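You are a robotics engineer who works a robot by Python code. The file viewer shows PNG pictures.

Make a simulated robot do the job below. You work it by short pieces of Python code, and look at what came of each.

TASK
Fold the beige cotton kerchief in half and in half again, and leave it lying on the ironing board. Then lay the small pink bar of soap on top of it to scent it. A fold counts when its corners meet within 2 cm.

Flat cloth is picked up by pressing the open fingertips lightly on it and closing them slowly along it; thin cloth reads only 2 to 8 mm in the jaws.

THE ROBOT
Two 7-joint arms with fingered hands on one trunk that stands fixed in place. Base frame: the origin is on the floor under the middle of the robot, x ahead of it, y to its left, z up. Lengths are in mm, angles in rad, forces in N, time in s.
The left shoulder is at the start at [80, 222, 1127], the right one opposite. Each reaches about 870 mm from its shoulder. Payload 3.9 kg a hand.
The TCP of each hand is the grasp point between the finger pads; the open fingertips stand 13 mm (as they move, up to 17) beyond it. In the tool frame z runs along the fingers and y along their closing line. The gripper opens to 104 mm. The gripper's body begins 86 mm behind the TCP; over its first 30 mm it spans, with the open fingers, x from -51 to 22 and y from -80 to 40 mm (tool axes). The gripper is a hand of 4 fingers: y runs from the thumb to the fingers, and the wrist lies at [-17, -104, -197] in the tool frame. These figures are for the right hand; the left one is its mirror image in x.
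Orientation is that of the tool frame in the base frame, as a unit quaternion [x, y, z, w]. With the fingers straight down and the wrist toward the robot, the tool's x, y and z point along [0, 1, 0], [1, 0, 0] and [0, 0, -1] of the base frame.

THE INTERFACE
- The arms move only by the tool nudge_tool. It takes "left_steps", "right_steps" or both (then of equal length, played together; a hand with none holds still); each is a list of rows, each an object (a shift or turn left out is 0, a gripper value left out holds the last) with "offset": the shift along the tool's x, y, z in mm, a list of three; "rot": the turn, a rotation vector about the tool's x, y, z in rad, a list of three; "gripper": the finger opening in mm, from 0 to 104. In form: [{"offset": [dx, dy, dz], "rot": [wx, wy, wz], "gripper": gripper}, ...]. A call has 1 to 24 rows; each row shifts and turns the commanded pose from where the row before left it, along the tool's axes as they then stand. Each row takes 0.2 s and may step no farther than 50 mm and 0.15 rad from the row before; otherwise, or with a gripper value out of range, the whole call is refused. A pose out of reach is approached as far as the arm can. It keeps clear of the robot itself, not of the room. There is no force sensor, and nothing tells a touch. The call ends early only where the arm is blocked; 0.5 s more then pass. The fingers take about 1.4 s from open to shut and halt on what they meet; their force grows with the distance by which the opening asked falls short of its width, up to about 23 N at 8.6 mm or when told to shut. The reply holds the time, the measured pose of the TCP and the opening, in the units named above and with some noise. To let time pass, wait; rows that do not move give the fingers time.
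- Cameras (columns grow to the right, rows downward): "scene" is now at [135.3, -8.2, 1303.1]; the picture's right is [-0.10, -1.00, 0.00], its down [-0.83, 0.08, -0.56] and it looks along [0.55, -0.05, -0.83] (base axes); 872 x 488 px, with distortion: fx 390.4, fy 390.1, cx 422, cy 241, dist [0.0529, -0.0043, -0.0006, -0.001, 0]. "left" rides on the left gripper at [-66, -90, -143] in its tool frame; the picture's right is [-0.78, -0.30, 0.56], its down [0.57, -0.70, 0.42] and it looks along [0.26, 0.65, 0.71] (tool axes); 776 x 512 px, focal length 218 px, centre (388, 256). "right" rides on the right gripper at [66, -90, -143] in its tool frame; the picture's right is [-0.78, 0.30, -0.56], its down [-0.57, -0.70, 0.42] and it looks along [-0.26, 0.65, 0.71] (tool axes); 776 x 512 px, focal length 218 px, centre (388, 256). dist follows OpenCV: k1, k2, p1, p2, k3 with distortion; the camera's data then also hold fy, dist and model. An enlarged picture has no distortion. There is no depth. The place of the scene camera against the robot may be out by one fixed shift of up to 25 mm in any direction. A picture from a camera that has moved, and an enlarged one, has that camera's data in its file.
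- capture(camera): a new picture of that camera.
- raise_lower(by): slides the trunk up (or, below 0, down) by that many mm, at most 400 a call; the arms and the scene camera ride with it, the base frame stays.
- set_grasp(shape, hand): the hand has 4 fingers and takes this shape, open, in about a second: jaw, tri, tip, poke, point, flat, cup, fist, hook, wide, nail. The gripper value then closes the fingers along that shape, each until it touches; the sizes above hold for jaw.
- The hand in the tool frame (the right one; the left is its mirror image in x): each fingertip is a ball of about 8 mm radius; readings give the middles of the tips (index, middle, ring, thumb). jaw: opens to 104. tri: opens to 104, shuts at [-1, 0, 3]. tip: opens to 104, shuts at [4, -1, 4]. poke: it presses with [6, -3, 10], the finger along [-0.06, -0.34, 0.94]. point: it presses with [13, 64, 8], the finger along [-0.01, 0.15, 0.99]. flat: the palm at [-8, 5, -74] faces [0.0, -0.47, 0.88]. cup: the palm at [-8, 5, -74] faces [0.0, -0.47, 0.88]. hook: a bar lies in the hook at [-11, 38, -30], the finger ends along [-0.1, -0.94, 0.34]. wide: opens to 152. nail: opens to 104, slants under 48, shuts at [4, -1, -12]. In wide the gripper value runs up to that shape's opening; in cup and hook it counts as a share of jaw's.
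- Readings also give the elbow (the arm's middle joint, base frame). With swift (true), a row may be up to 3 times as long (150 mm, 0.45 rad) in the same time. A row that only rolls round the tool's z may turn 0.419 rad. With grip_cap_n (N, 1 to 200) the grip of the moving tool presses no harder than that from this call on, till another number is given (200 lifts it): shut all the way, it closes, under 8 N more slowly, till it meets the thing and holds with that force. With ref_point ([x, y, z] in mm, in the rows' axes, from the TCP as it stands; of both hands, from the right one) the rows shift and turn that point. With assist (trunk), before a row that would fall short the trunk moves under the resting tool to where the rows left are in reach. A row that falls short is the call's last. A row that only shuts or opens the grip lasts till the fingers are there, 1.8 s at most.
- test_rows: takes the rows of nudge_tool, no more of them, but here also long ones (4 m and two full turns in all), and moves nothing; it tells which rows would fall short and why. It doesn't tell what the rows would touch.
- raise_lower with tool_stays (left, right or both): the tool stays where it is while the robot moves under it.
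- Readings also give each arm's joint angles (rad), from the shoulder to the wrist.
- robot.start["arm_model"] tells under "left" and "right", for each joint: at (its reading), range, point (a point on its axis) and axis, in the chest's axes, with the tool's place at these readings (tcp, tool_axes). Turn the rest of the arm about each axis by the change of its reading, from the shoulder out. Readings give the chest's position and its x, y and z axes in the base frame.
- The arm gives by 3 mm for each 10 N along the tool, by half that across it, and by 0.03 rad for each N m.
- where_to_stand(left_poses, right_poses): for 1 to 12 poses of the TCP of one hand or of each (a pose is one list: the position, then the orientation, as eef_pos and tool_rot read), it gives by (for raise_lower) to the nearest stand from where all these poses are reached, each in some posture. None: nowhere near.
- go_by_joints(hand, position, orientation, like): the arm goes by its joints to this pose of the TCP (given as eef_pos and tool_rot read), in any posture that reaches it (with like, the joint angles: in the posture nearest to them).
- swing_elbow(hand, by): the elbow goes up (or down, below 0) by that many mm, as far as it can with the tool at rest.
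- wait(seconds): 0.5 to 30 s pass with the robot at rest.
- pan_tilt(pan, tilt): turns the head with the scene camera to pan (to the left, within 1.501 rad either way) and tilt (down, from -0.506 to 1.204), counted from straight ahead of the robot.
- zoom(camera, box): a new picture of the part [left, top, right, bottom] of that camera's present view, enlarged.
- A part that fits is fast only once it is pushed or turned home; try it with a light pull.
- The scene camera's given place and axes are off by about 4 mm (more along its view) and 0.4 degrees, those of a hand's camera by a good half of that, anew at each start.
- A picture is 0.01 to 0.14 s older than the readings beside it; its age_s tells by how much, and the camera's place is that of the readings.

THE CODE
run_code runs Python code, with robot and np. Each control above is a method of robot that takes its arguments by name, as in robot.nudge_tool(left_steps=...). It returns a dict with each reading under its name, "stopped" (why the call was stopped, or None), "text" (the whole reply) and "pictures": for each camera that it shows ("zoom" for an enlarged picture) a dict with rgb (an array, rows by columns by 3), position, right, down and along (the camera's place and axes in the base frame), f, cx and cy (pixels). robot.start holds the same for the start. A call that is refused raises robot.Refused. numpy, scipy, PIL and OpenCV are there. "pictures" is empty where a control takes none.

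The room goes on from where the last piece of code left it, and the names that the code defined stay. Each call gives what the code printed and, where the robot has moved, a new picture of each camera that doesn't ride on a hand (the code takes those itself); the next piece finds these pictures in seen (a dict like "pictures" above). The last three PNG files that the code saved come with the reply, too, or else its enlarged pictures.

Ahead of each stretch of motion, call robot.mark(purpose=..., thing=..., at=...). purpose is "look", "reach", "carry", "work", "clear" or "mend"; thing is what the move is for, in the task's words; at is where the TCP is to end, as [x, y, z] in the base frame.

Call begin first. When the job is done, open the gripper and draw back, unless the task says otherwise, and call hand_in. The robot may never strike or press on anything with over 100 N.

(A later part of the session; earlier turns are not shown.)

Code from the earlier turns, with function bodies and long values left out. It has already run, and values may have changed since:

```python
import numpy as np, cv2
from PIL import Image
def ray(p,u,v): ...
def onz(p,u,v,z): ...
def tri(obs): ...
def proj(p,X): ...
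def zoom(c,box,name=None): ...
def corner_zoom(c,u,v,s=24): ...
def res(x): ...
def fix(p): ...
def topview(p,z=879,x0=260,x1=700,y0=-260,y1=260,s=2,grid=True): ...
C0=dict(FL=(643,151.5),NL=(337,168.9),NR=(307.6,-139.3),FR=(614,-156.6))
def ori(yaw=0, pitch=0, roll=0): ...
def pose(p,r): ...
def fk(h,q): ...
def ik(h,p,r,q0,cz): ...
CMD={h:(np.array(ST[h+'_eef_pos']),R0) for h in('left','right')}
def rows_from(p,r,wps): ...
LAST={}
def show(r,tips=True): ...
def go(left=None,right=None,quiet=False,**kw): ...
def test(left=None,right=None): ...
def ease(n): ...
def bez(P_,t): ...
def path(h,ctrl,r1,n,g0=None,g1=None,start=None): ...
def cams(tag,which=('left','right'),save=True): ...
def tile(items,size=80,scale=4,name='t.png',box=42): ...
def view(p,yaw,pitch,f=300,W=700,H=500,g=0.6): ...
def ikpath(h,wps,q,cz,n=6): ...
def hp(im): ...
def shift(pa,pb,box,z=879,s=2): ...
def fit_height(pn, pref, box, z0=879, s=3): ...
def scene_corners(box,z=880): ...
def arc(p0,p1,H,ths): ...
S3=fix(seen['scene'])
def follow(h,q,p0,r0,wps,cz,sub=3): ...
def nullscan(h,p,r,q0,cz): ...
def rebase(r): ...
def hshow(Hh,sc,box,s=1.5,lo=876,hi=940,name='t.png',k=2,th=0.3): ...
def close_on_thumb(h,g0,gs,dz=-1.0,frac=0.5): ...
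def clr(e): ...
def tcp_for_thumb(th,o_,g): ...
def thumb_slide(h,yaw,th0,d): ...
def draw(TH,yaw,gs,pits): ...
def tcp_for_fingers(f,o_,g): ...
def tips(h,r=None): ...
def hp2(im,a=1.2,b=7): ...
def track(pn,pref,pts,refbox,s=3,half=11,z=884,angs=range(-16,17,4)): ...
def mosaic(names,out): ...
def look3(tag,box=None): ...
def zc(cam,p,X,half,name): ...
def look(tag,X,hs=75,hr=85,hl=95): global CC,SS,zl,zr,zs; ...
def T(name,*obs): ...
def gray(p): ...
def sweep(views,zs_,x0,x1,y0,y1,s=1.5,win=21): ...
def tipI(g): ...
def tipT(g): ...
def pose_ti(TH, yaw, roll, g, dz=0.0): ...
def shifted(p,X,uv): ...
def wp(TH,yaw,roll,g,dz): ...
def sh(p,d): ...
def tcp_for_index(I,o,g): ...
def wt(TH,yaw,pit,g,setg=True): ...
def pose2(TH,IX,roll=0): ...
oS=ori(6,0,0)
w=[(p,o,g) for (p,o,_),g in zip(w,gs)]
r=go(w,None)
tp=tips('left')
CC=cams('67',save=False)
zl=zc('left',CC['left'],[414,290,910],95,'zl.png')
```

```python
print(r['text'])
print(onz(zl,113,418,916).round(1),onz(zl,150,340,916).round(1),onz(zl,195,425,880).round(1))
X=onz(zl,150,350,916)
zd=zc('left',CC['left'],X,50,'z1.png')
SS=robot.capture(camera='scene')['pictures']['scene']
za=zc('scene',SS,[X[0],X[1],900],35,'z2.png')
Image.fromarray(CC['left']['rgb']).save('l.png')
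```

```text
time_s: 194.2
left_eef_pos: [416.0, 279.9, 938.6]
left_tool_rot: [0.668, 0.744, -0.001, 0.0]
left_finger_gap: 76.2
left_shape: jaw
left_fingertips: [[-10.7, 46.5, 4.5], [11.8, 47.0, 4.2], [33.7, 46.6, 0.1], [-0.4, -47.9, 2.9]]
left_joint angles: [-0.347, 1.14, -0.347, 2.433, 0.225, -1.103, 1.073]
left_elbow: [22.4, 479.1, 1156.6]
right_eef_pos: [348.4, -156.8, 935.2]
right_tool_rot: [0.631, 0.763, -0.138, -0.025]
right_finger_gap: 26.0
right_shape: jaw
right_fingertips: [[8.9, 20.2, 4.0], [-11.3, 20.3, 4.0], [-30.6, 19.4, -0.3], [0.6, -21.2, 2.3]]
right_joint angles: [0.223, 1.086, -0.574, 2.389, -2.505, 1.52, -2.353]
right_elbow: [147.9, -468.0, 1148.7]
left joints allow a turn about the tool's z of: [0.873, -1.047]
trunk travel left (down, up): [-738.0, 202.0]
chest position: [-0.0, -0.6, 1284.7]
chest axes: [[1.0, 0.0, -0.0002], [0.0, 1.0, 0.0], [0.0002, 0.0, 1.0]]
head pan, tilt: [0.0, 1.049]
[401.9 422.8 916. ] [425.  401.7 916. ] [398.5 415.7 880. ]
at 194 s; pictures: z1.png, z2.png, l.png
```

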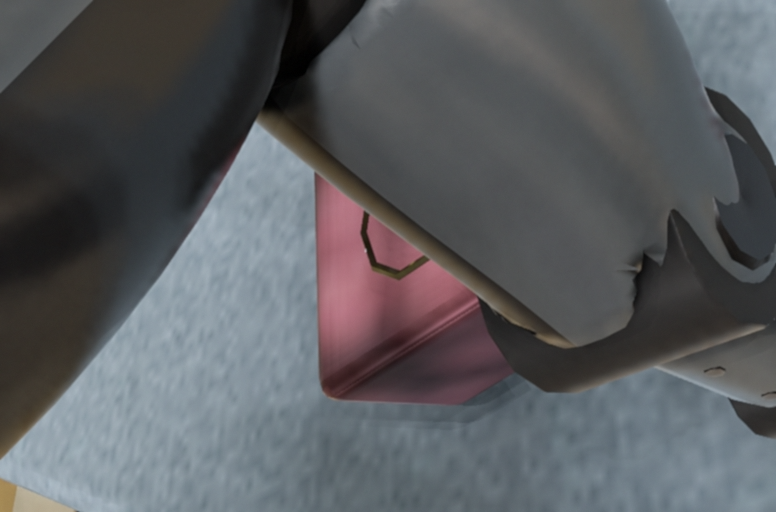

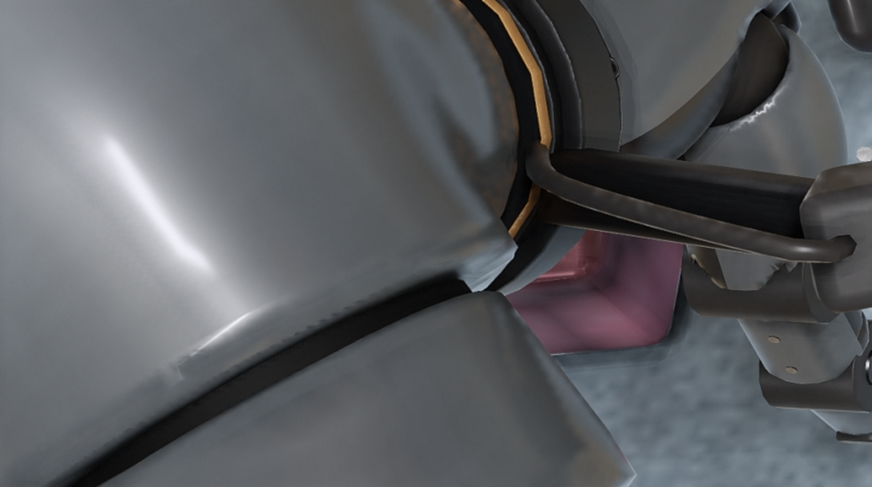

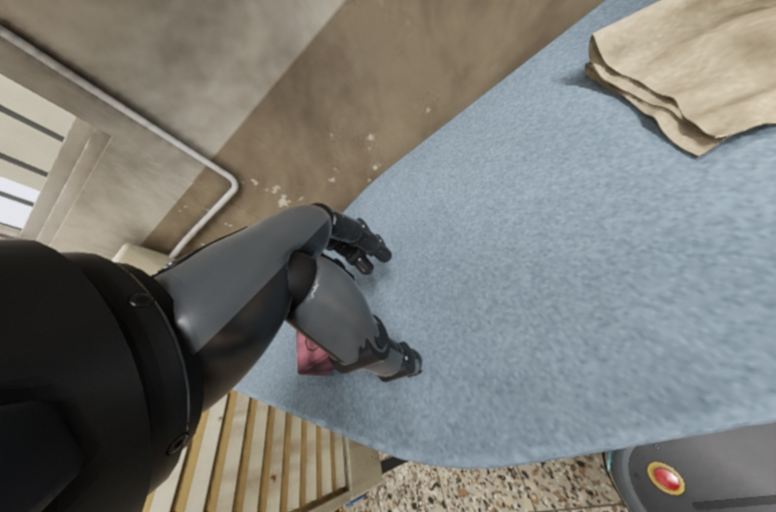

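```python
print('left edge top',[onz(zd,*a,914)[:2].round(1).tolist() for a in ((320,385),(315,178))])
print('near edge top',[onz(zd,*a,914)[:2].round(1).tolist() for a in ((335,396),(478,303))])
print('near edge bottom',[onz(zd,*a,880)[:2].round(1).tolist() for a in ((465,404),(512,375))])
print('scene near bottom',[onz(za,*a,880)[:2].round(1).tolist() for a in ((555,354),(650,346))],'right bottom',[onz(za,*a,880)[:2].round(1).tolist() for a in ((671,325),(682,248))],'top corner',onz(za,588,280,914).round(1))
print('emblem',[onz(zd,*a,916)[:2].round(1).tolist() for a in ((363,230),(373,265),(398,277),(425,260))])
Image.fromarray(np.hstack([topview(zd,915,380,480,340,440,5),topview(za,880,380,480,340,440,5)])).save('z1.png')
```

```text
left edge top [[403.8, 425.9], [450.8, 431.0]]
near edge top [[400.3, 421.0], [405.0, 379.0]]
near edge bottom [[399.4, 419.5], [401.1, 404.5]]
scene near bottom [[402.7, 378.6], [404.7, 357.2]] right bottom [[410.1, 353.8], [430.2, 356.5]] top corner [404.5 355.  914. ]
emblem [[430.8, 411.0], [422.0, 407.5], [416.9, 399.7], [417.5, 391.6]]
at 194 s; pictures: z1.png
```

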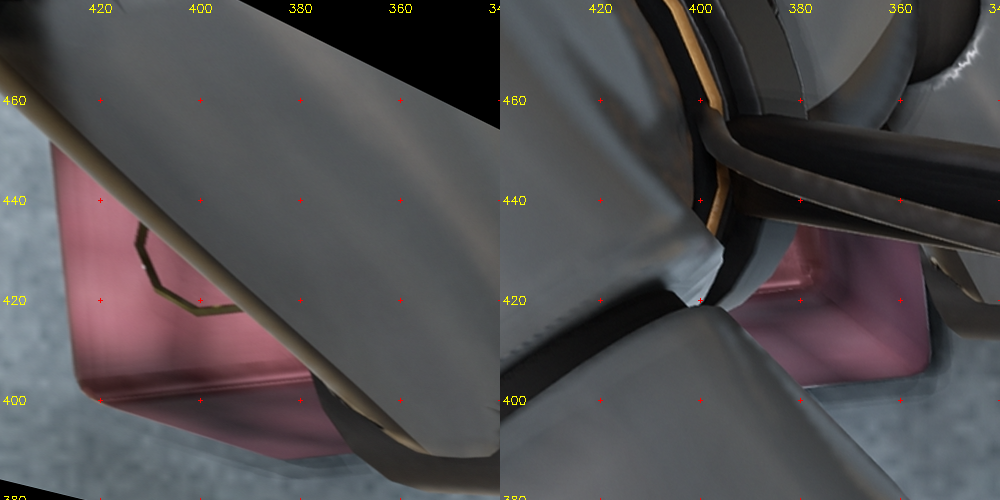

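```python
w=path('left',[[418,300,962],[430,383,966],[430,383,936]],oS,7)
print(test(w,None))
q=np.array(LAST['left_joint angles'])
for (qq,e,el),x in list(zip(follow('left',q,*CMD['left'],w,1285.5),w)): print(np.round(x[0]),qq.round(2),np.round(e,1),el.round())
robot.mark(purpose='reach',thing='small pink bar of soap',at=[430,383,936])
r=go(w,None)
tp=tips('left');print(tp.round(1))
CC=cams('68',save=False)
zl=zc('left',CC['left'],[430,390,910],95,'zl.png')
Image.fromarray(topview(zl,915,375,485,340,440,5)).save('z1.png')
```

```text
every row is in reach
left fingertips at the last pose, as now bent (base frame): [[478.0, 375.0, 931.0], [476.0, 397.0, 931.0], [474.0, 420.0, 935.0], [383.0, 376.0, 932.0]]
[416. 288. 944.] [-0.37  1.16 -0.31  2.44  0.26 -1.09  1.06] 0.0 [  18.  483. 1166.]
[418. 302. 951.] [-0.41  1.19 -0.24  2.44  0.31 -1.06  1.04] 0.0 [  14.  487. 1176.]
[422. 326. 956.] [-0.47  1.22 -0.14  2.42  0.39 -1.01  0.99] 0.0 [   7.  490. 1189.]
[426. 352. 957.] [-0.52  1.24 -0.05  2.38  0.46 -0.95  0.94] 0.0 [   0.  492. 1199.]
[428. 372. 951.] [-0.54  1.24 -0.02  2.33  0.5  -0.9   0.9 ] 0.0 [  -3.  493. 1204.]
[430. 381. 943.] [-0.54  1.24 -0.03  2.3   0.51 -0.87  0.88] 0.0 [  -4.  493. 1202.]
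[430. 383. 936.] [-0.53  1.23 -0.05  2.28  0.49 -0.86  0.88] 0.0 [  -4.  492. 1199.]
t 196.0 stopped None
left [430.6 380.4 934.4] err [ 0.6 -2.6 -1.6] rot err [-0.003 -0.     0.   ] gap 76.2
   tips [[-10.7, 46.5, 4.5], [11.8, 47.0, 4.2], [33.7, 46.6, 0.1], [-0.4, -47.9, 2.9]] z [929.9 930.2 934.2 931.5]
right [ 348.4 -156.7  935.1] err [ 0.4  1.3 -0.9] rot err [-0.001  0.    -0.003] gap 26.0
   tips [[8.9, 20.2, 4.0], [-11.3, 20.3, 4.0], [-30.6, 19.4, -0.3], [0.6, -21.2, 2.3]] z [925.2 927.9 934.9 937.9]
[[478.  374.6 929.9]
 [476.1 397.  930.2]
 [473.4 418.8 934.2]
 [383.  375.  931.5]]
at 196 s; pictures: scene, zl.png, z1.png
```

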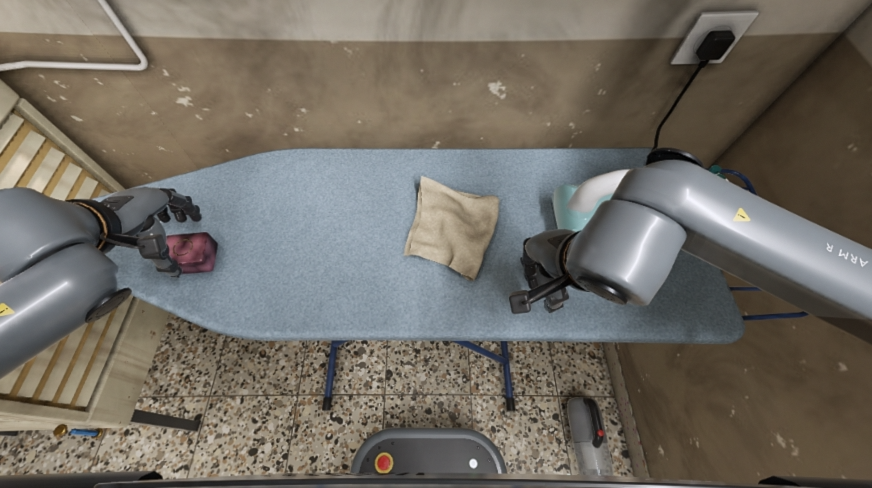

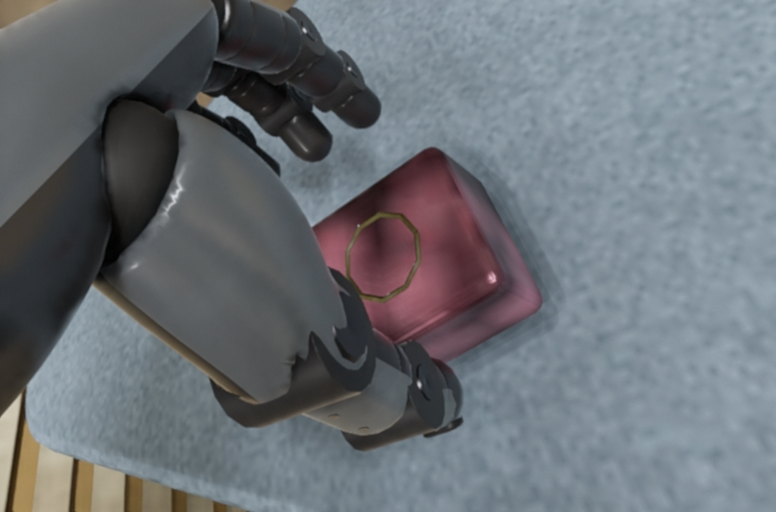

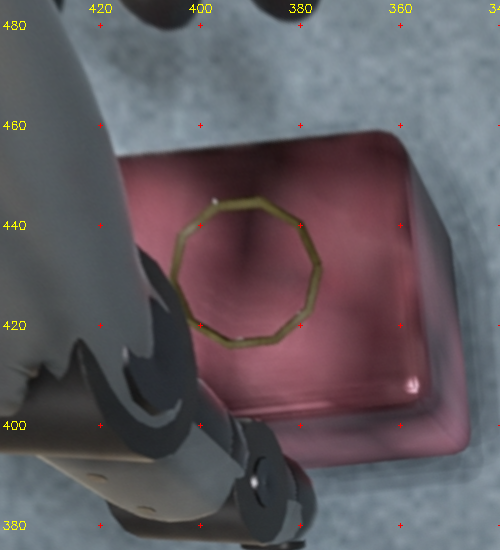

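```python
w=[([430,382,924],oS,None),([430,381.5,912],oS,72),([430,381.5,906.5],oS,64),([430,381.5,906],oS,56),([430,381.5,906],oS,40),([430,381.5,906],oS,None)]
robot.mark(purpose='reach',thing='small pink bar of soap',at=[430,381,906])
r=go(w,None,grip_cap_n=14)
tp=tips('left');print(tp.round(1))
CC=cams('69',save=False)
zl=zc('left',CC['left'],[430,390,905],105,'zl.png')
```

```text
t 198.1 stopped None
left [429.9 379.2 904.4] err [-0.1 -2.3 -1.6] rot err [-0.003  0.003  0.   ] gap 50.4
   tips [[-9.8, 34.1, 3.6], [11.0, 34.4, 3.0], [32.0, 34.2, 0.0], [0.1, -32.4, 3.0]] z [900.7 901.3 904.2 901.5]
right [ 348.3 -156.7  935.2] err [ 0.3  1.3 -0.8] rot err [-0.001  0.    -0.003] gap 26.0
   tips [[8.9, 20.2, 4.0], [-11.3, 20.3, 4.0], [-30.6, 19.4, -0.3], [0.6, -21.2, 2.3]] z [925.3 928.  935.  938. ]
[[464.8 373.  900.7]
 [463.  393.7 901.3]
 [460.6 414.6 904.2]
 [397.7 375.9 901.5]]
at 198 s; pictures: scene, zl.png
```

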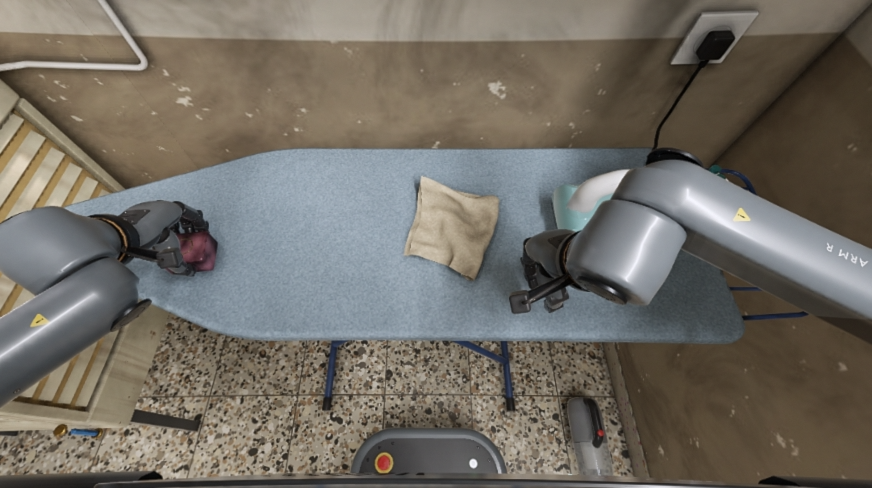

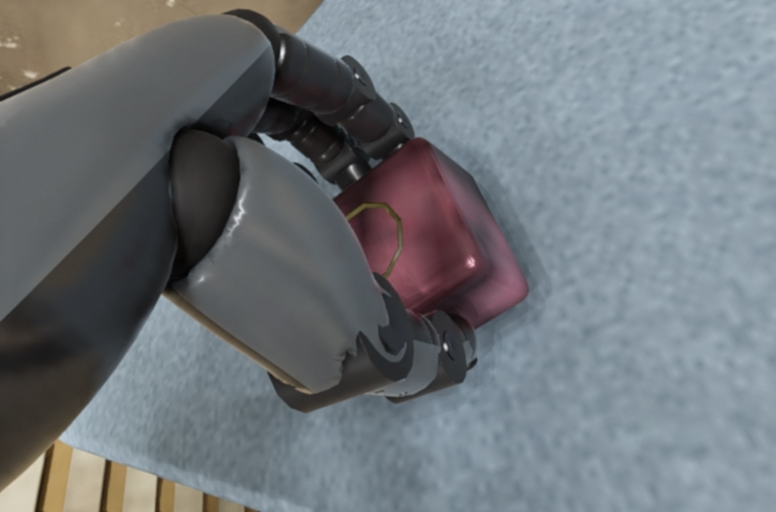

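```python
oP=ori(-14,0,0)
w=path('left',[[430,381,985],[470,180,1000],[519,-24,990],[521,-24.5,952]],oP,16)
print(test(w,None),max(np.linalg.norm(x['offset']) for x in rows_from(*CMD['left'],w)))
q=np.array(LAST['left_joint angles'])
for (qq,e,el),x in list(zip(follow('left',q,*CMD['left'],w,1285.5),w)): print(np.round(x[0]),qq.round(2),np.round(e,1),el.round())
```

```text
every row is in reach
left fingertips at the last pose, as now bent (base frame): [[552.0, -44.0, 948.0], [557.0, -24.0, 949.0], [563.0, -3.0, 952.0], [491.0, -18.0, 949.0]] 52.684598131667094
[430. 381. 915.] [-0.5   1.19 -0.12  2.24  0.44 -0.83  0.87] 0.0 [  -2.  487. 1186.]
[431. 376. 926.] [-0.51  1.21 -0.09  2.26  0.47 -0.84  0.86] 0.0 [-1.000e+00  4.900e+02  1.192e+03]
[433. 365. 939.] [-0.49  1.24 -0.08  2.3   0.49 -0.87  0.87] 0.0 [   4.  492. 1197.]
[437. 346. 952.] [-0.45  1.25 -0.11  2.34  0.5  -0.92  0.88] 0.0 [  13.  495. 1197.]
[443. 316. 964.] [-0.35  1.25 -0.18  2.38  0.49 -0.99  0.91] 0.0 [  31.  495. 1191.]
[452. 277. 974.] [-0.2   1.22 -0.31  2.41  0.46 -1.1   0.95] 0.0 [  58.  492. 1175.]
[462. 230. 981.] [-0.01  1.13 -0.47  2.42  0.41 -1.22  0.98] 0.0 [  94.  479. 1150.]
[473. 179. 985.] [ 0.17  1.01 -0.63  2.39  0.35 -1.34  1.  ] 0.0 [ 135.  456. 1123.]
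[484. 128. 986.] [ 0.31  0.87 -0.76  2.32  0.3  -1.43  1.02] 0.0 [ 175.  425. 1102.]
[495.  81. 984.] [ 0.43  0.74 -0.86  2.23  0.27 -1.48  1.04] 0.0 [ 208.  392. 1090.]
[504.  41. 980.] [ 0.51  0.64 -0.92  2.14  0.24 -1.49  1.05] 0.0 [ 231.  363. 1084.]
[511.  12. 974.] [ 0.56  0.57 -0.97  2.07  0.23 -1.48  1.06] 0.0 [ 246.  341. 1081.]
[516.  -8. 968.] [ 0.59  0.52 -1.    2.01  0.23 -1.47  1.05] 0.0 [ 255.  326. 1081.]
[519. -19. 962.] [ 0.6   0.49 -1.01  1.97  0.23 -1.44  1.05] 0.0 [ 259.  319. 1080.]
[521. -23. 956.] [ 0.61  0.49 -1.02  1.95  0.22 -1.42  1.04] 0.0 [ 259.  316. 1080.]
[521. -24. 952.] [ 0.61  0.49 -1.03  1.94  0.22 -1.41  1.04] 0.0 [ 259.  317. 1079.]
at 198 s; pictures: scene
```

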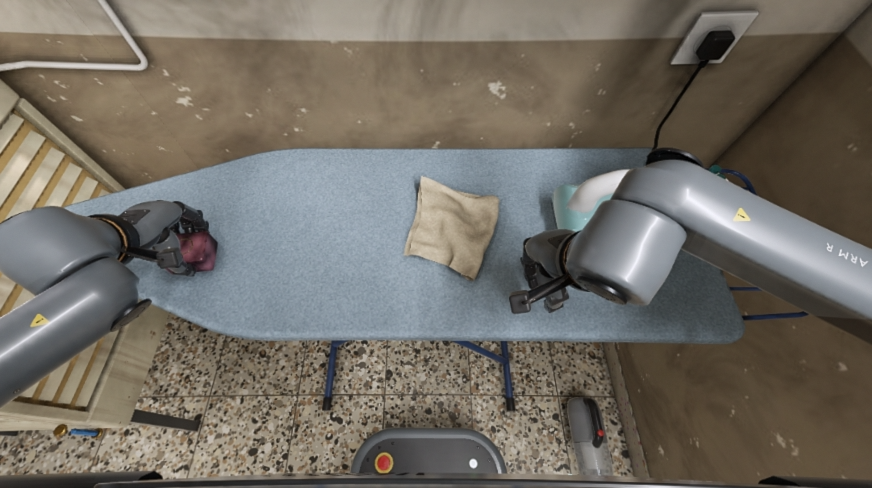

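```python
w=path('left',[[430,381,985],[470,180,1000],[519,-24,990],[521,-24.5,952]],oP,19)
robot.mark(purpose='carry',thing='small pink bar of soap',at=[527,-26,913])
r=go(w,None)
tp=tips('left');print(tp.round(1))
look('70',[520,-15,905],hs=60,hr=85,hl=120)
```

```text
t 202.3 stopped None
left [523.1 -26.7 951.9] err [ 2.1 -2.2 -0.1] rot err [-0.003  0.     0.001] gap 50.3
   tips [[-9.8, 34.1, 3.6], [11.0, 34.4, 3.0], [32.0, 34.2, 0.0], [0.1, -32.4, 3.0]] z [948.3 948.9 951.8 948.9]
right [ 348.5 -156.8  935.1] err [ 0.5  1.2 -0.9] rot err [-0.001  0.    -0.003] gap 26.0
   tips [[8.9, 20.2, 4.0], [-11.3, 20.3, 4.0], [-30.6, 19.4, -0.3], [0.6, -21.2, 2.3]] z [925.2 927.9 934.9 937.9]
[[553.8 -44.5 948.3]
 [559.1 -24.3 948.9]
 [564.   -3.9 951.8]
 [491.7 -18.8 948.9]]
at 202 s; pictures: scene, zs.png, zr.png, zl.png
```

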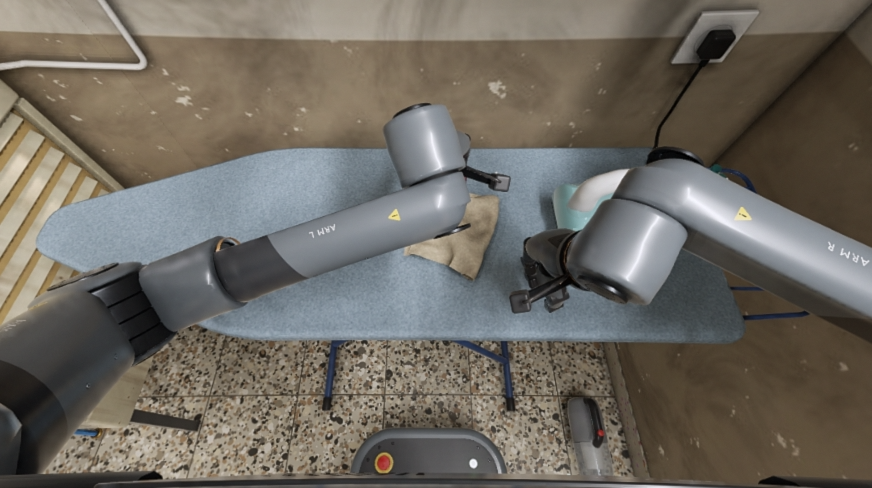

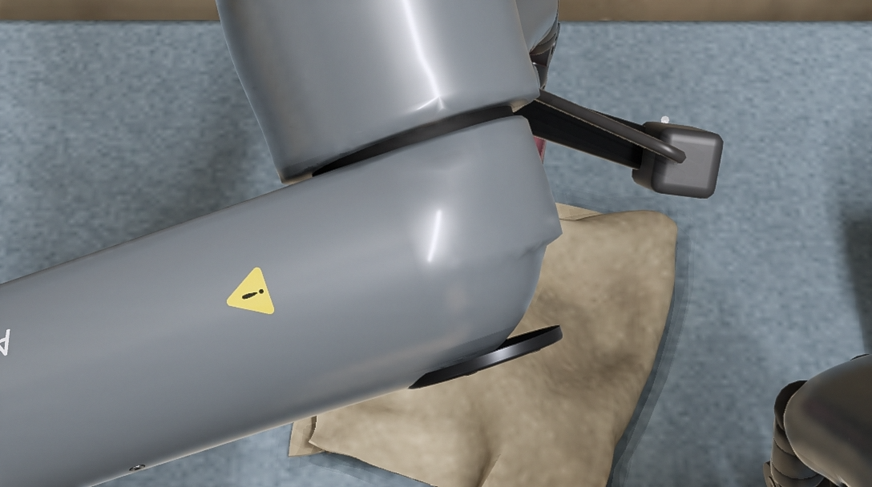

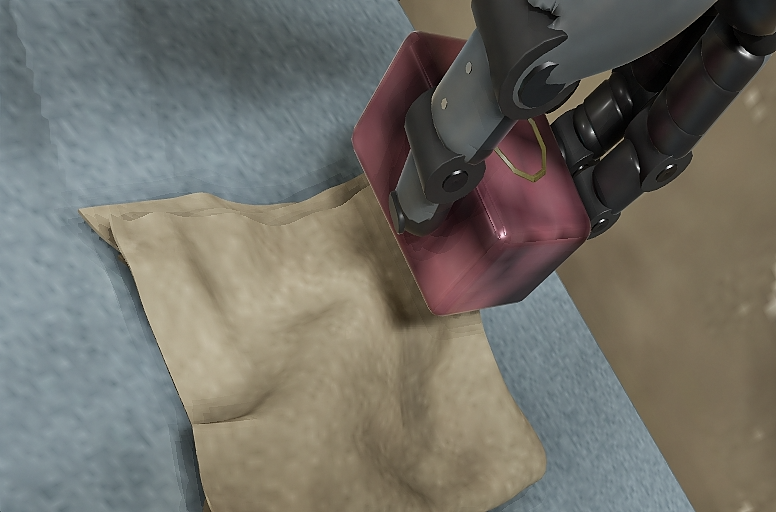

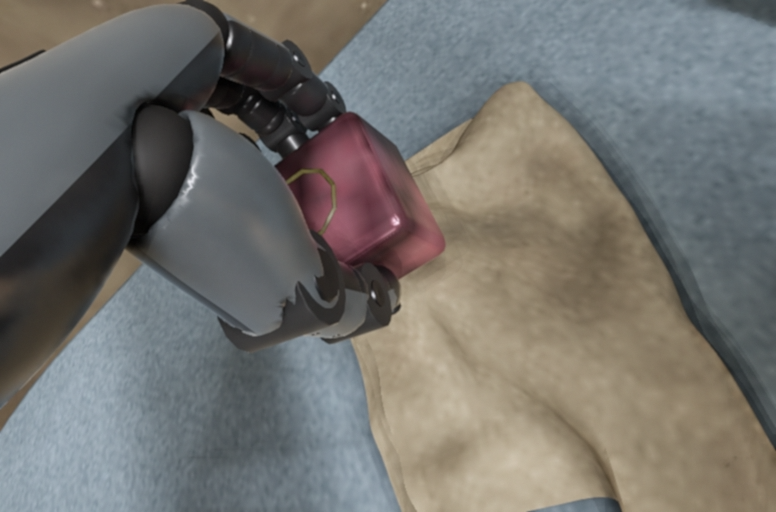

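```python
w=[([521,-24.5,943],oP,None),([522,-25,934],oP,None),([524,-26,926],oP,None),([525.7,-26.5,920],oP,None),([526,-26.5,916.5],oP,None),([526,-26.5,915.5],oP,None)]
robot.mark(purpose='carry',thing='small pink bar of soap',at=[526,-26,914])
r=go(w,None)
tp=tips('left');print(tp.round(1))
look('71',[505,-5,895],hs=60,hr=85,hl=130)
```

```text
t 203.8 stopped None
left [525.9 -29.1 915.2] err [-0.1 -2.6 -0.3] rot err [-0.004 -0.001  0.001] gap 50.3
   tips [[-9.8, 34.1, 3.6], [11.0, 34.4, 3.0], [32.0, 34.2, 0.0], [0.1, -32.4, 3.0]] z [911.7 912.2 915.1 912.1]
right [ 348.5 -156.9  935.1] err [ 0.5  1.1 -0.9] rot err [-0.001  0.    -0.003] gap 26.0
   tips [[8.9, 20.2, 4.0], [-11.3, 20.3, 4.0], [-30.6, 19.4, -0.3], [0.6, -21.2, 2.3]] z [925.2 927.9 934.9 937.9]
[[556.6 -46.9 911.7]
 [561.9 -26.7 912.2]
 [566.8  -6.3 915.1]
 [494.5 -21.2 912.1]]
at 204 s; pictures: scene, zs.png, zr.png, zl.png
```

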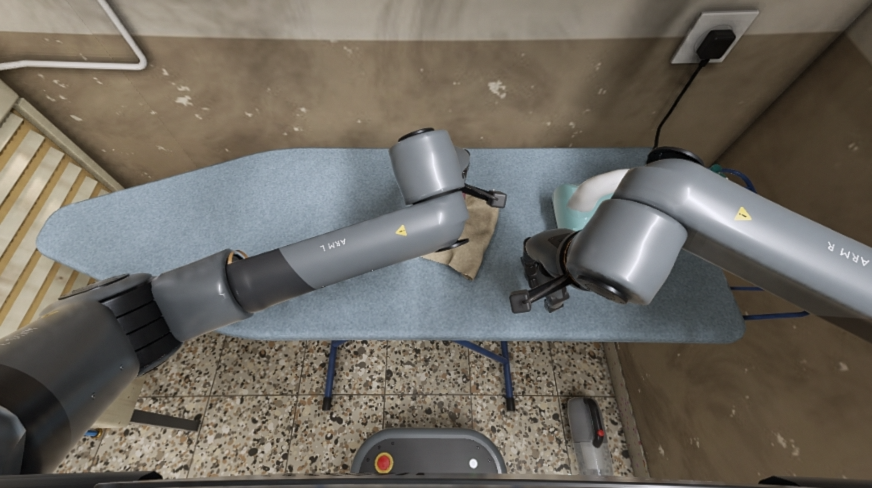

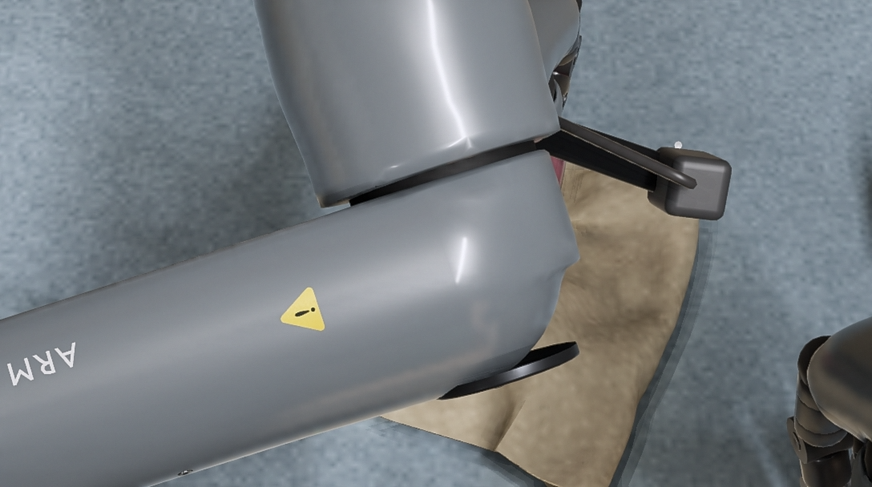

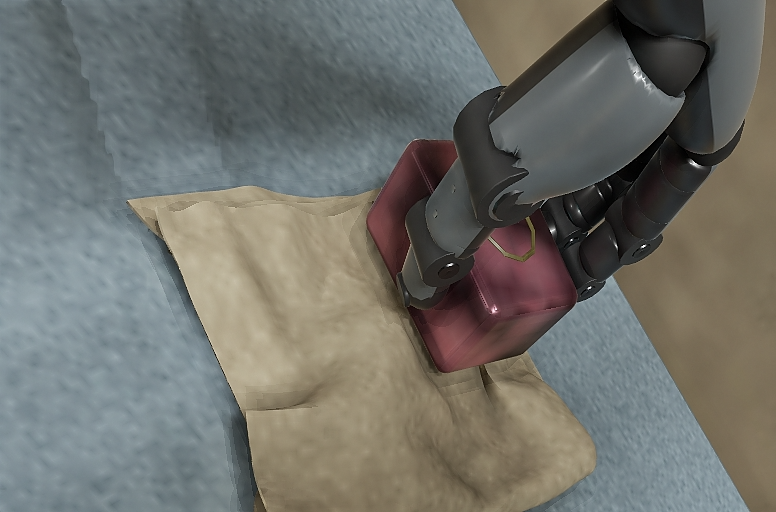

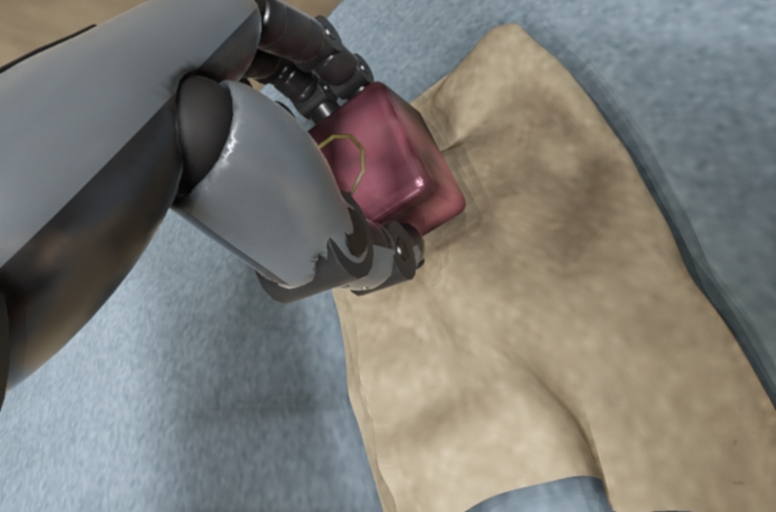

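```python
w=[([526,-26.5,913.5],oP,None),([526,-26.5,911.8],oP,None)]
robot.mark(purpose='carry',thing='small pink bar of soap',at=[526,-26,912])
r=go(w,None)
CC=cams('72',save=False)
zr=zc('right',CC['right'],[505,-5,895],70,'zr.png');zb=zc('right',CC['right'],[440,38,885],22,'z2.png')
```

```text
t 204.4 stopped None
left [527.9 -30.1 912.6] err [ 1.9 -3.6  0.8] rot err [-0.006 -0.002  0.001] gap 50.3
   tips [[-9.8, 34.1, 3.6], [11.0, 34.4, 3.0], [32.0, 34.2, 0.0], [0.1, -32.4, 3.0]] z [909.2 909.7 912.6 909.5]
right [ 348.4 -156.9  935.1] err [ 0.4  1.1 -0.9] rot err [-0.001  0.    -0.003] gap 26.0
   tips [[8.9, 20.2, 4.0], [-11.3, 20.3, 4.0], [-30.6, 19.4, -0.3], [0.6, -21.2, 2.3]] z [925.2 927.9 934.9 937.9]
at 205 s; pictures: scene, zr.png, z2.png
```

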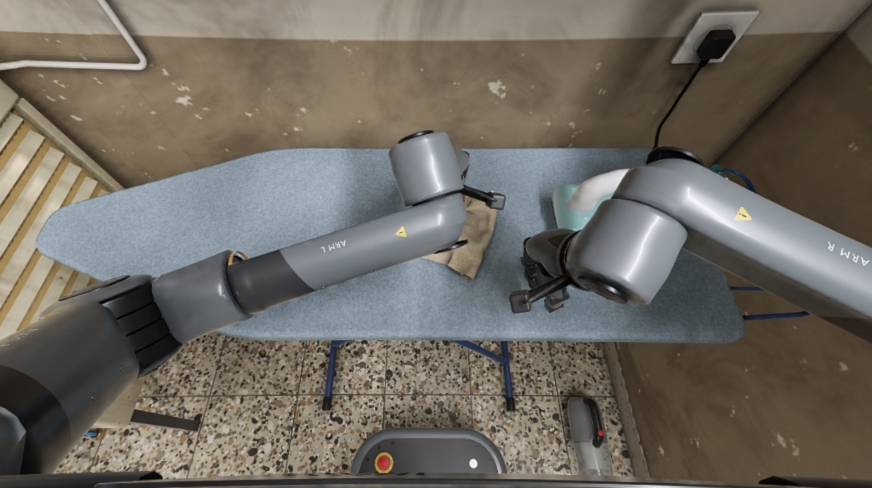

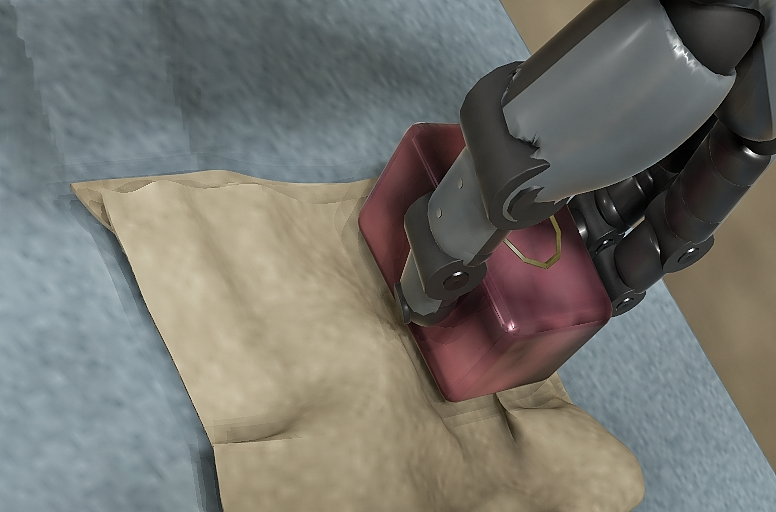

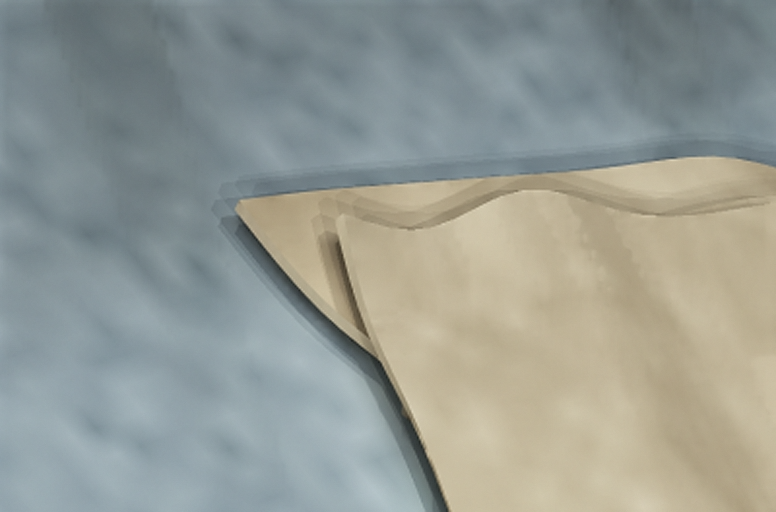

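```python
look('prerel',[520,-20,895],hs=110,hr=110,hl=130)
```

```text
at 205 s; pictures: zs.png, zr.png, zl.png
```

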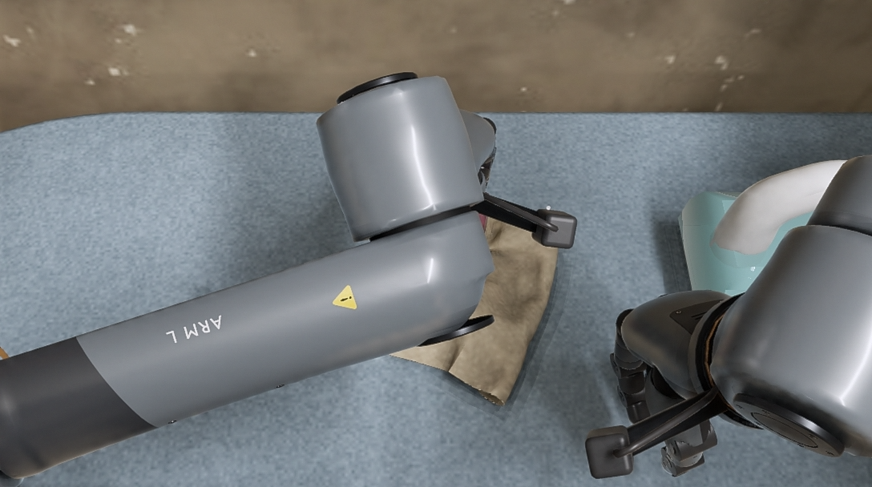

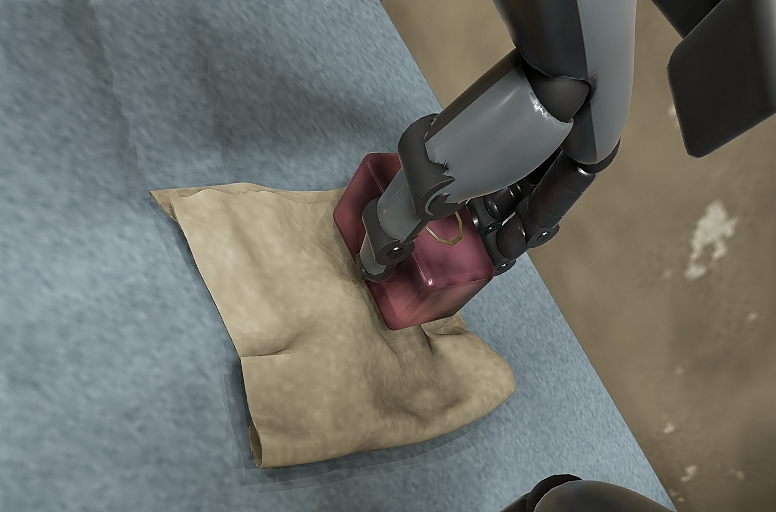

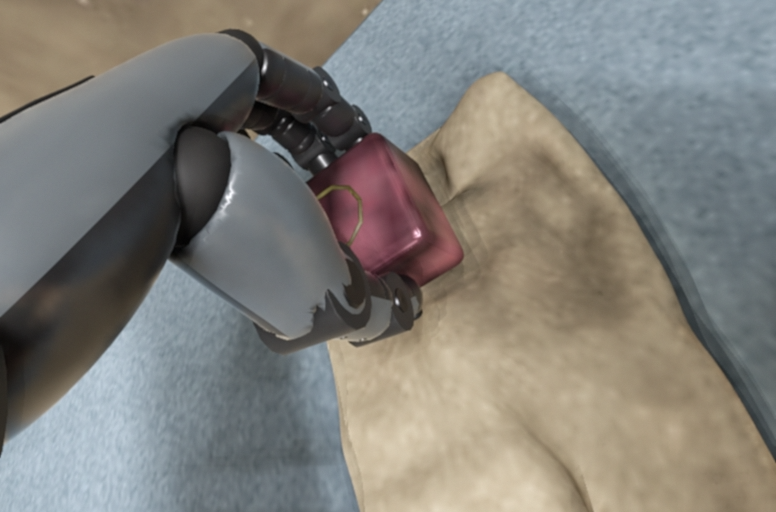

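```python
p0,r0=CMD['left']
oD=ori(-45,10,4)
up=[(p0+[0,0,dz],r0,None) for dz in (6,20,42)]
back=path('left',[p0+[0,10,85],[470,110,1000],[440,190,985]],ori(-70,15,6),9,start=(up[-1][0],r0))
print(test(left=up+back))
for w in back: print(np.round(w[0]))
```

```text
every row is in reach
left fingertips at the last pose, as now bent (base frame): [[444.0, 153.0, 988.0], [463.0, 161.0, 992.0], [482.0, 169.0, 997.0], [431.0, 217.0, 973.0]]
[525. -24. 961.]
[522. -14. 971.]
[515.   6. 981.]
[502.  37. 989.]
[486.  76. 993.]
[469. 116. 993.]
[455. 150. 991.]
[446. 176. 987.]
[440. 190. 985.]
at 205 s; pictures: scene
```

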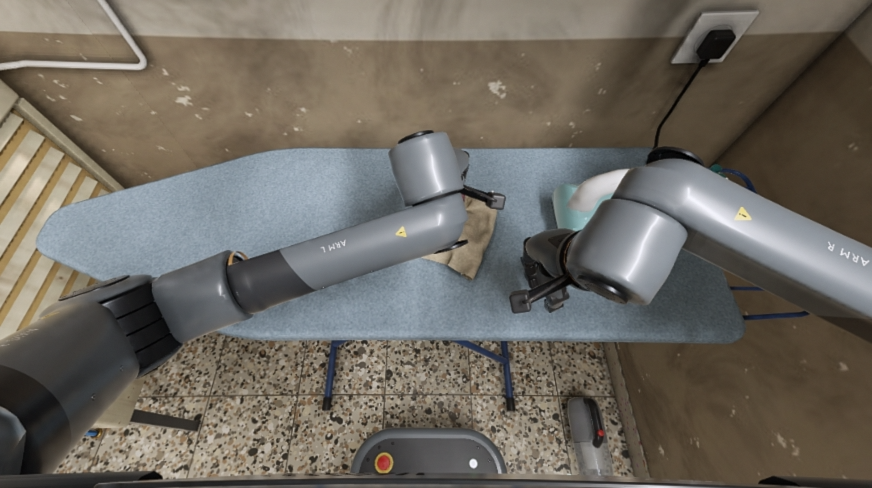

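```python
back=path('left',[p0+[0,10,85],[470,120,995],[440,165,950]],ori(-80,22,8),11,start=(up[-1][0],r0))
print(test(left=up+back))
robot.mark(purpose='clear',thing='small pink bar of soap',at=[440,165,950])
r=robot.nudge_tool(left_steps=[{'gripper':72}])
show(r)
print(r['left_finger_gap'], r['left_fingertips'])
if r['left_finger_gap']>66:
    r=go(left=up+back)
    look('rel',[490,0,890],hs=75,hr=100,hl=110)
```

```text
every row is in reach
left fingertips at the last pose, as now bent (base frame): [[438.0, 129.0, 957.0], [458.0, 134.0, 961.0], [478.0, 140.0, 966.0], [437.0, 192.0, 935.0]]
t 205.7 stopped None
left [528.1 -30.  912.5] err [ 2.1 -3.5  0.7] rot err [-0.003 -0.002  0.001] gap 70.5
   tips [[-10.5, 43.0, 3.9], [11.2, 44.7, 3.9], [33.0, 42.7, 0.0], [0.3, -44.1, 2.4]] z [908.8 908.7 912.6 910. ]
right [ 348.4 -156.8  935.1] err [ 0.4  1.2 -0.9] rot err [-0.001  0.    -0.003] gap 26.0
   tips [[8.9, 20.2, 4.0], [-11.3, 20.3, 4.0], [-30.6, 19.4, -0.3], [0.6, -21.2, 2.3]] z [925.2 927.9 934.9 937.9]
70.5 [[-10.5, 43.0, 3.9], [11.2, 44.7, 3.9], [33.0, 42.7, 0.0], [0.3, -44.1, 2.4]]
t 209.1 stopped None
left [440.8 162.5 946.7] err [ 0.8 -2.5 -3.3] rot err [-0.006 -0.009  0.002] gap 70.8
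   tips [[-10.5, 43.0, 3.9], [11.2, 44.7, 3.9], [33.2, 43.4, -0.5], [0.3, -44.1, 2.4]] z [958.1 961.7 968.2 927.7]
right [ 348.2 -156.9  935.2] err [ 0.2  1.1 -0.8] rot err [-0.001  0.    -0.003] gap 26.0
   tips [[8.9, 20.2, 4.0], [-11.3, 20.3, 4.0], [-30.6, 19.4, -0.3], [0.6, -21.2, 2.3]] z [925.3 928.  935.  938. ]
at 209 s; pictures: scene, zs.png, zr.png, zl.png
```

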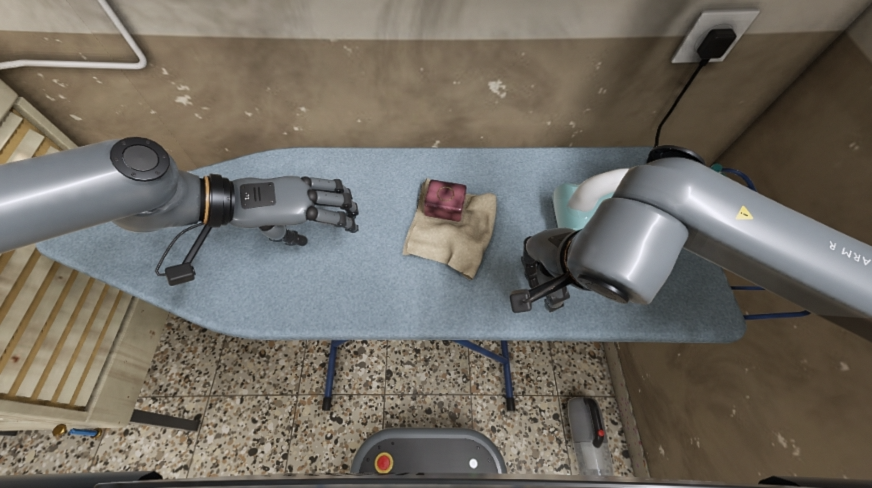

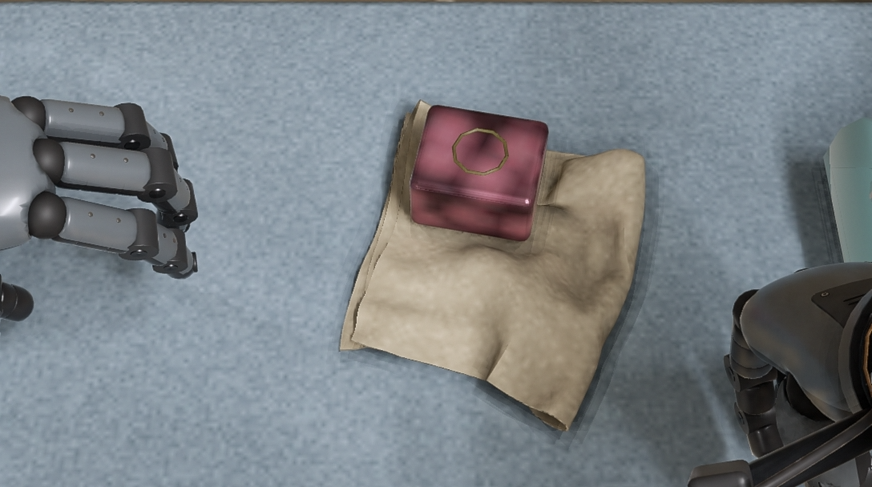

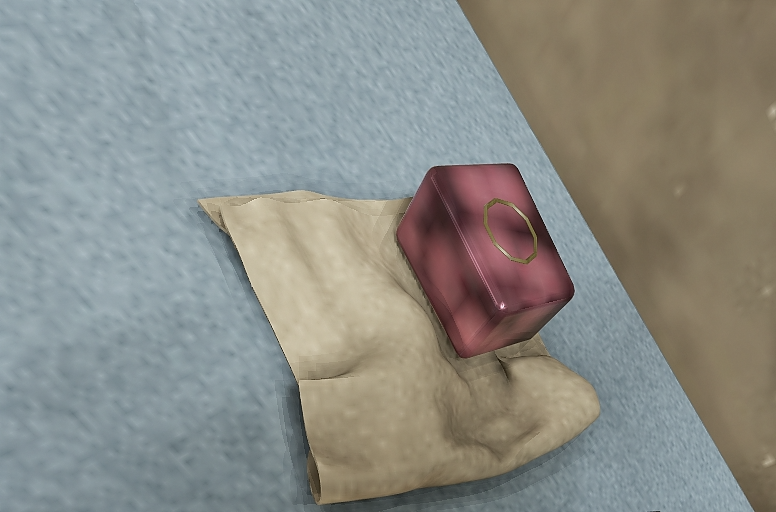

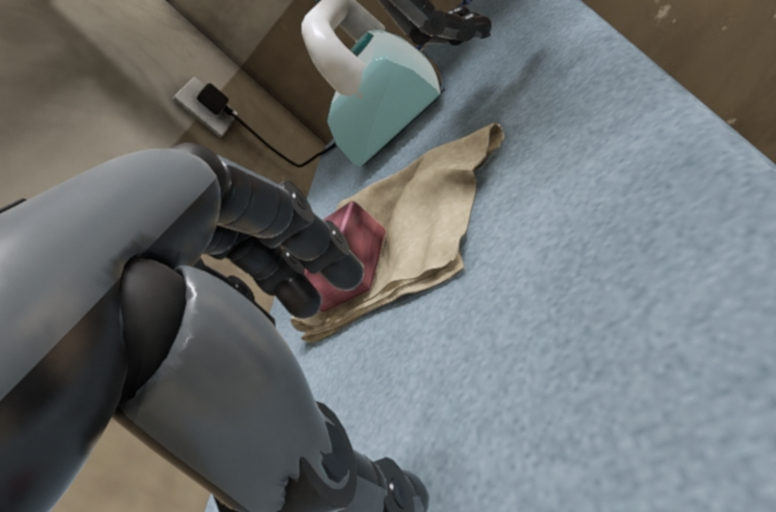

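```python
X=[434,38,884]
SS=robot.capture(camera='scene')['pictures']['scene'];CC=cams('v',save=False)
zs=zc('scene',SS,X,22,'zs.png');zr=zc('right',CC['right'],X,22,'zr.png');zl=zc('left',CC['left'],X,24,'zl.png')
```

```text
at 209 s; pictures: zs.png, zr.png, zl.png
```

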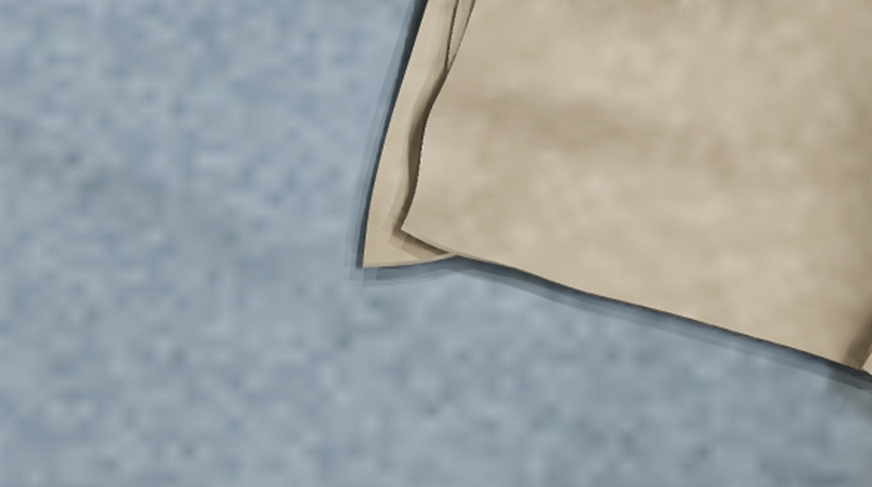

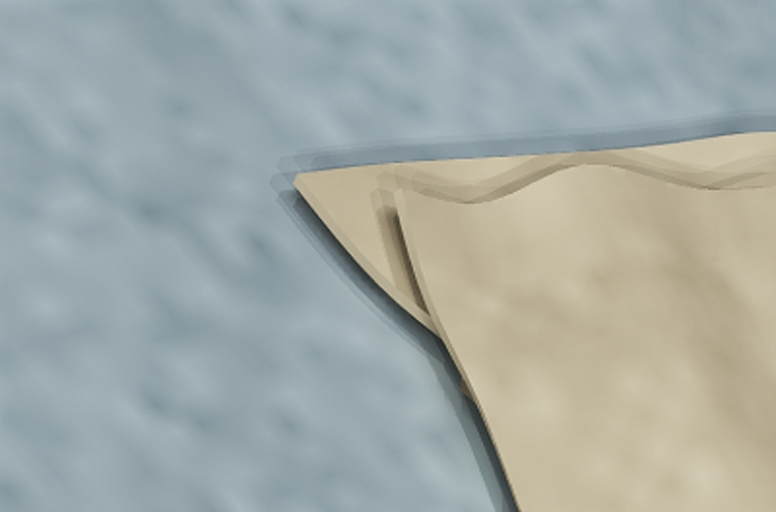

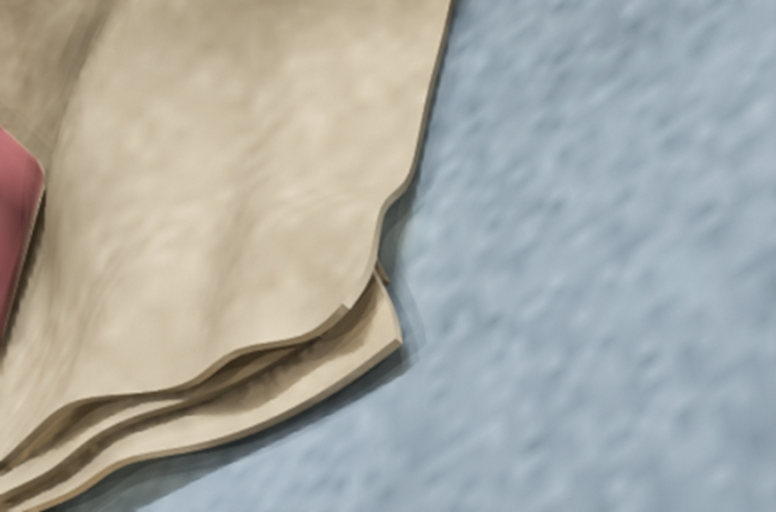

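```python
pin=np.array([432,48,882.])
BR=T('BR',(zs,364,267),(zr,296,180),(zl,401,342))
TL=T('TL',(zs,402,229),(zr,399,190),(zl,347,306))
for nm,p,uv in (('s',zs,(364,267)),('r',zr,(296,180)),('l',zl,(401,342))):
    print(nm, onz(p,*uv,882).round(1), p['position'])
print('TR r',onz(zr,468,397,880).round(1),'TR l',onz(zl,388,281,880).round(1))
TRx=T('TR',(zr,468,397),(zl,388,281))
def enh(p,box,name,s=3,g=0.6):
    a=np.array(p['rgb']).astype(float)/255
    im=Image.fromarray((np.clip(a**g,0,1)*255).astype(np.uint8)).crop(box)
    im=im.resize((im.width*s,im.height*s),Image.BICUBIC);im.save(name)
enh(zl,(180,200,460,430),'a.png',4,0.8);enh(zr,(380,280,540,450),'b.png',5,0.6)
```

```text
BR [434.7  49.3 879.9] [1.9 0.9 2.4] rel [ 3.  1. -2.] d 3.7
TL [438.6  43.4 884.9] [2.  0.9 2.4] rel [ 7. -5.  3.] d 8.6
s [431.6  49.7 882. ] [ 129.90795626   17.55679571 1454.12339683]
r [432.3  47.  882. ] [ 278.9  -82.2 1085.7]
l [436.1  50.3 882. ] [ 333.2  279.9 1034.9]
TR r [434.2  29.  880. ] TR l [438.4  33.8 880. ]
TR [438.3  31.  877.2] [1.6 1.6] rel [  6. -17.  -5.] d 18.8
at 209 s; pictures: a.png, b.png
```

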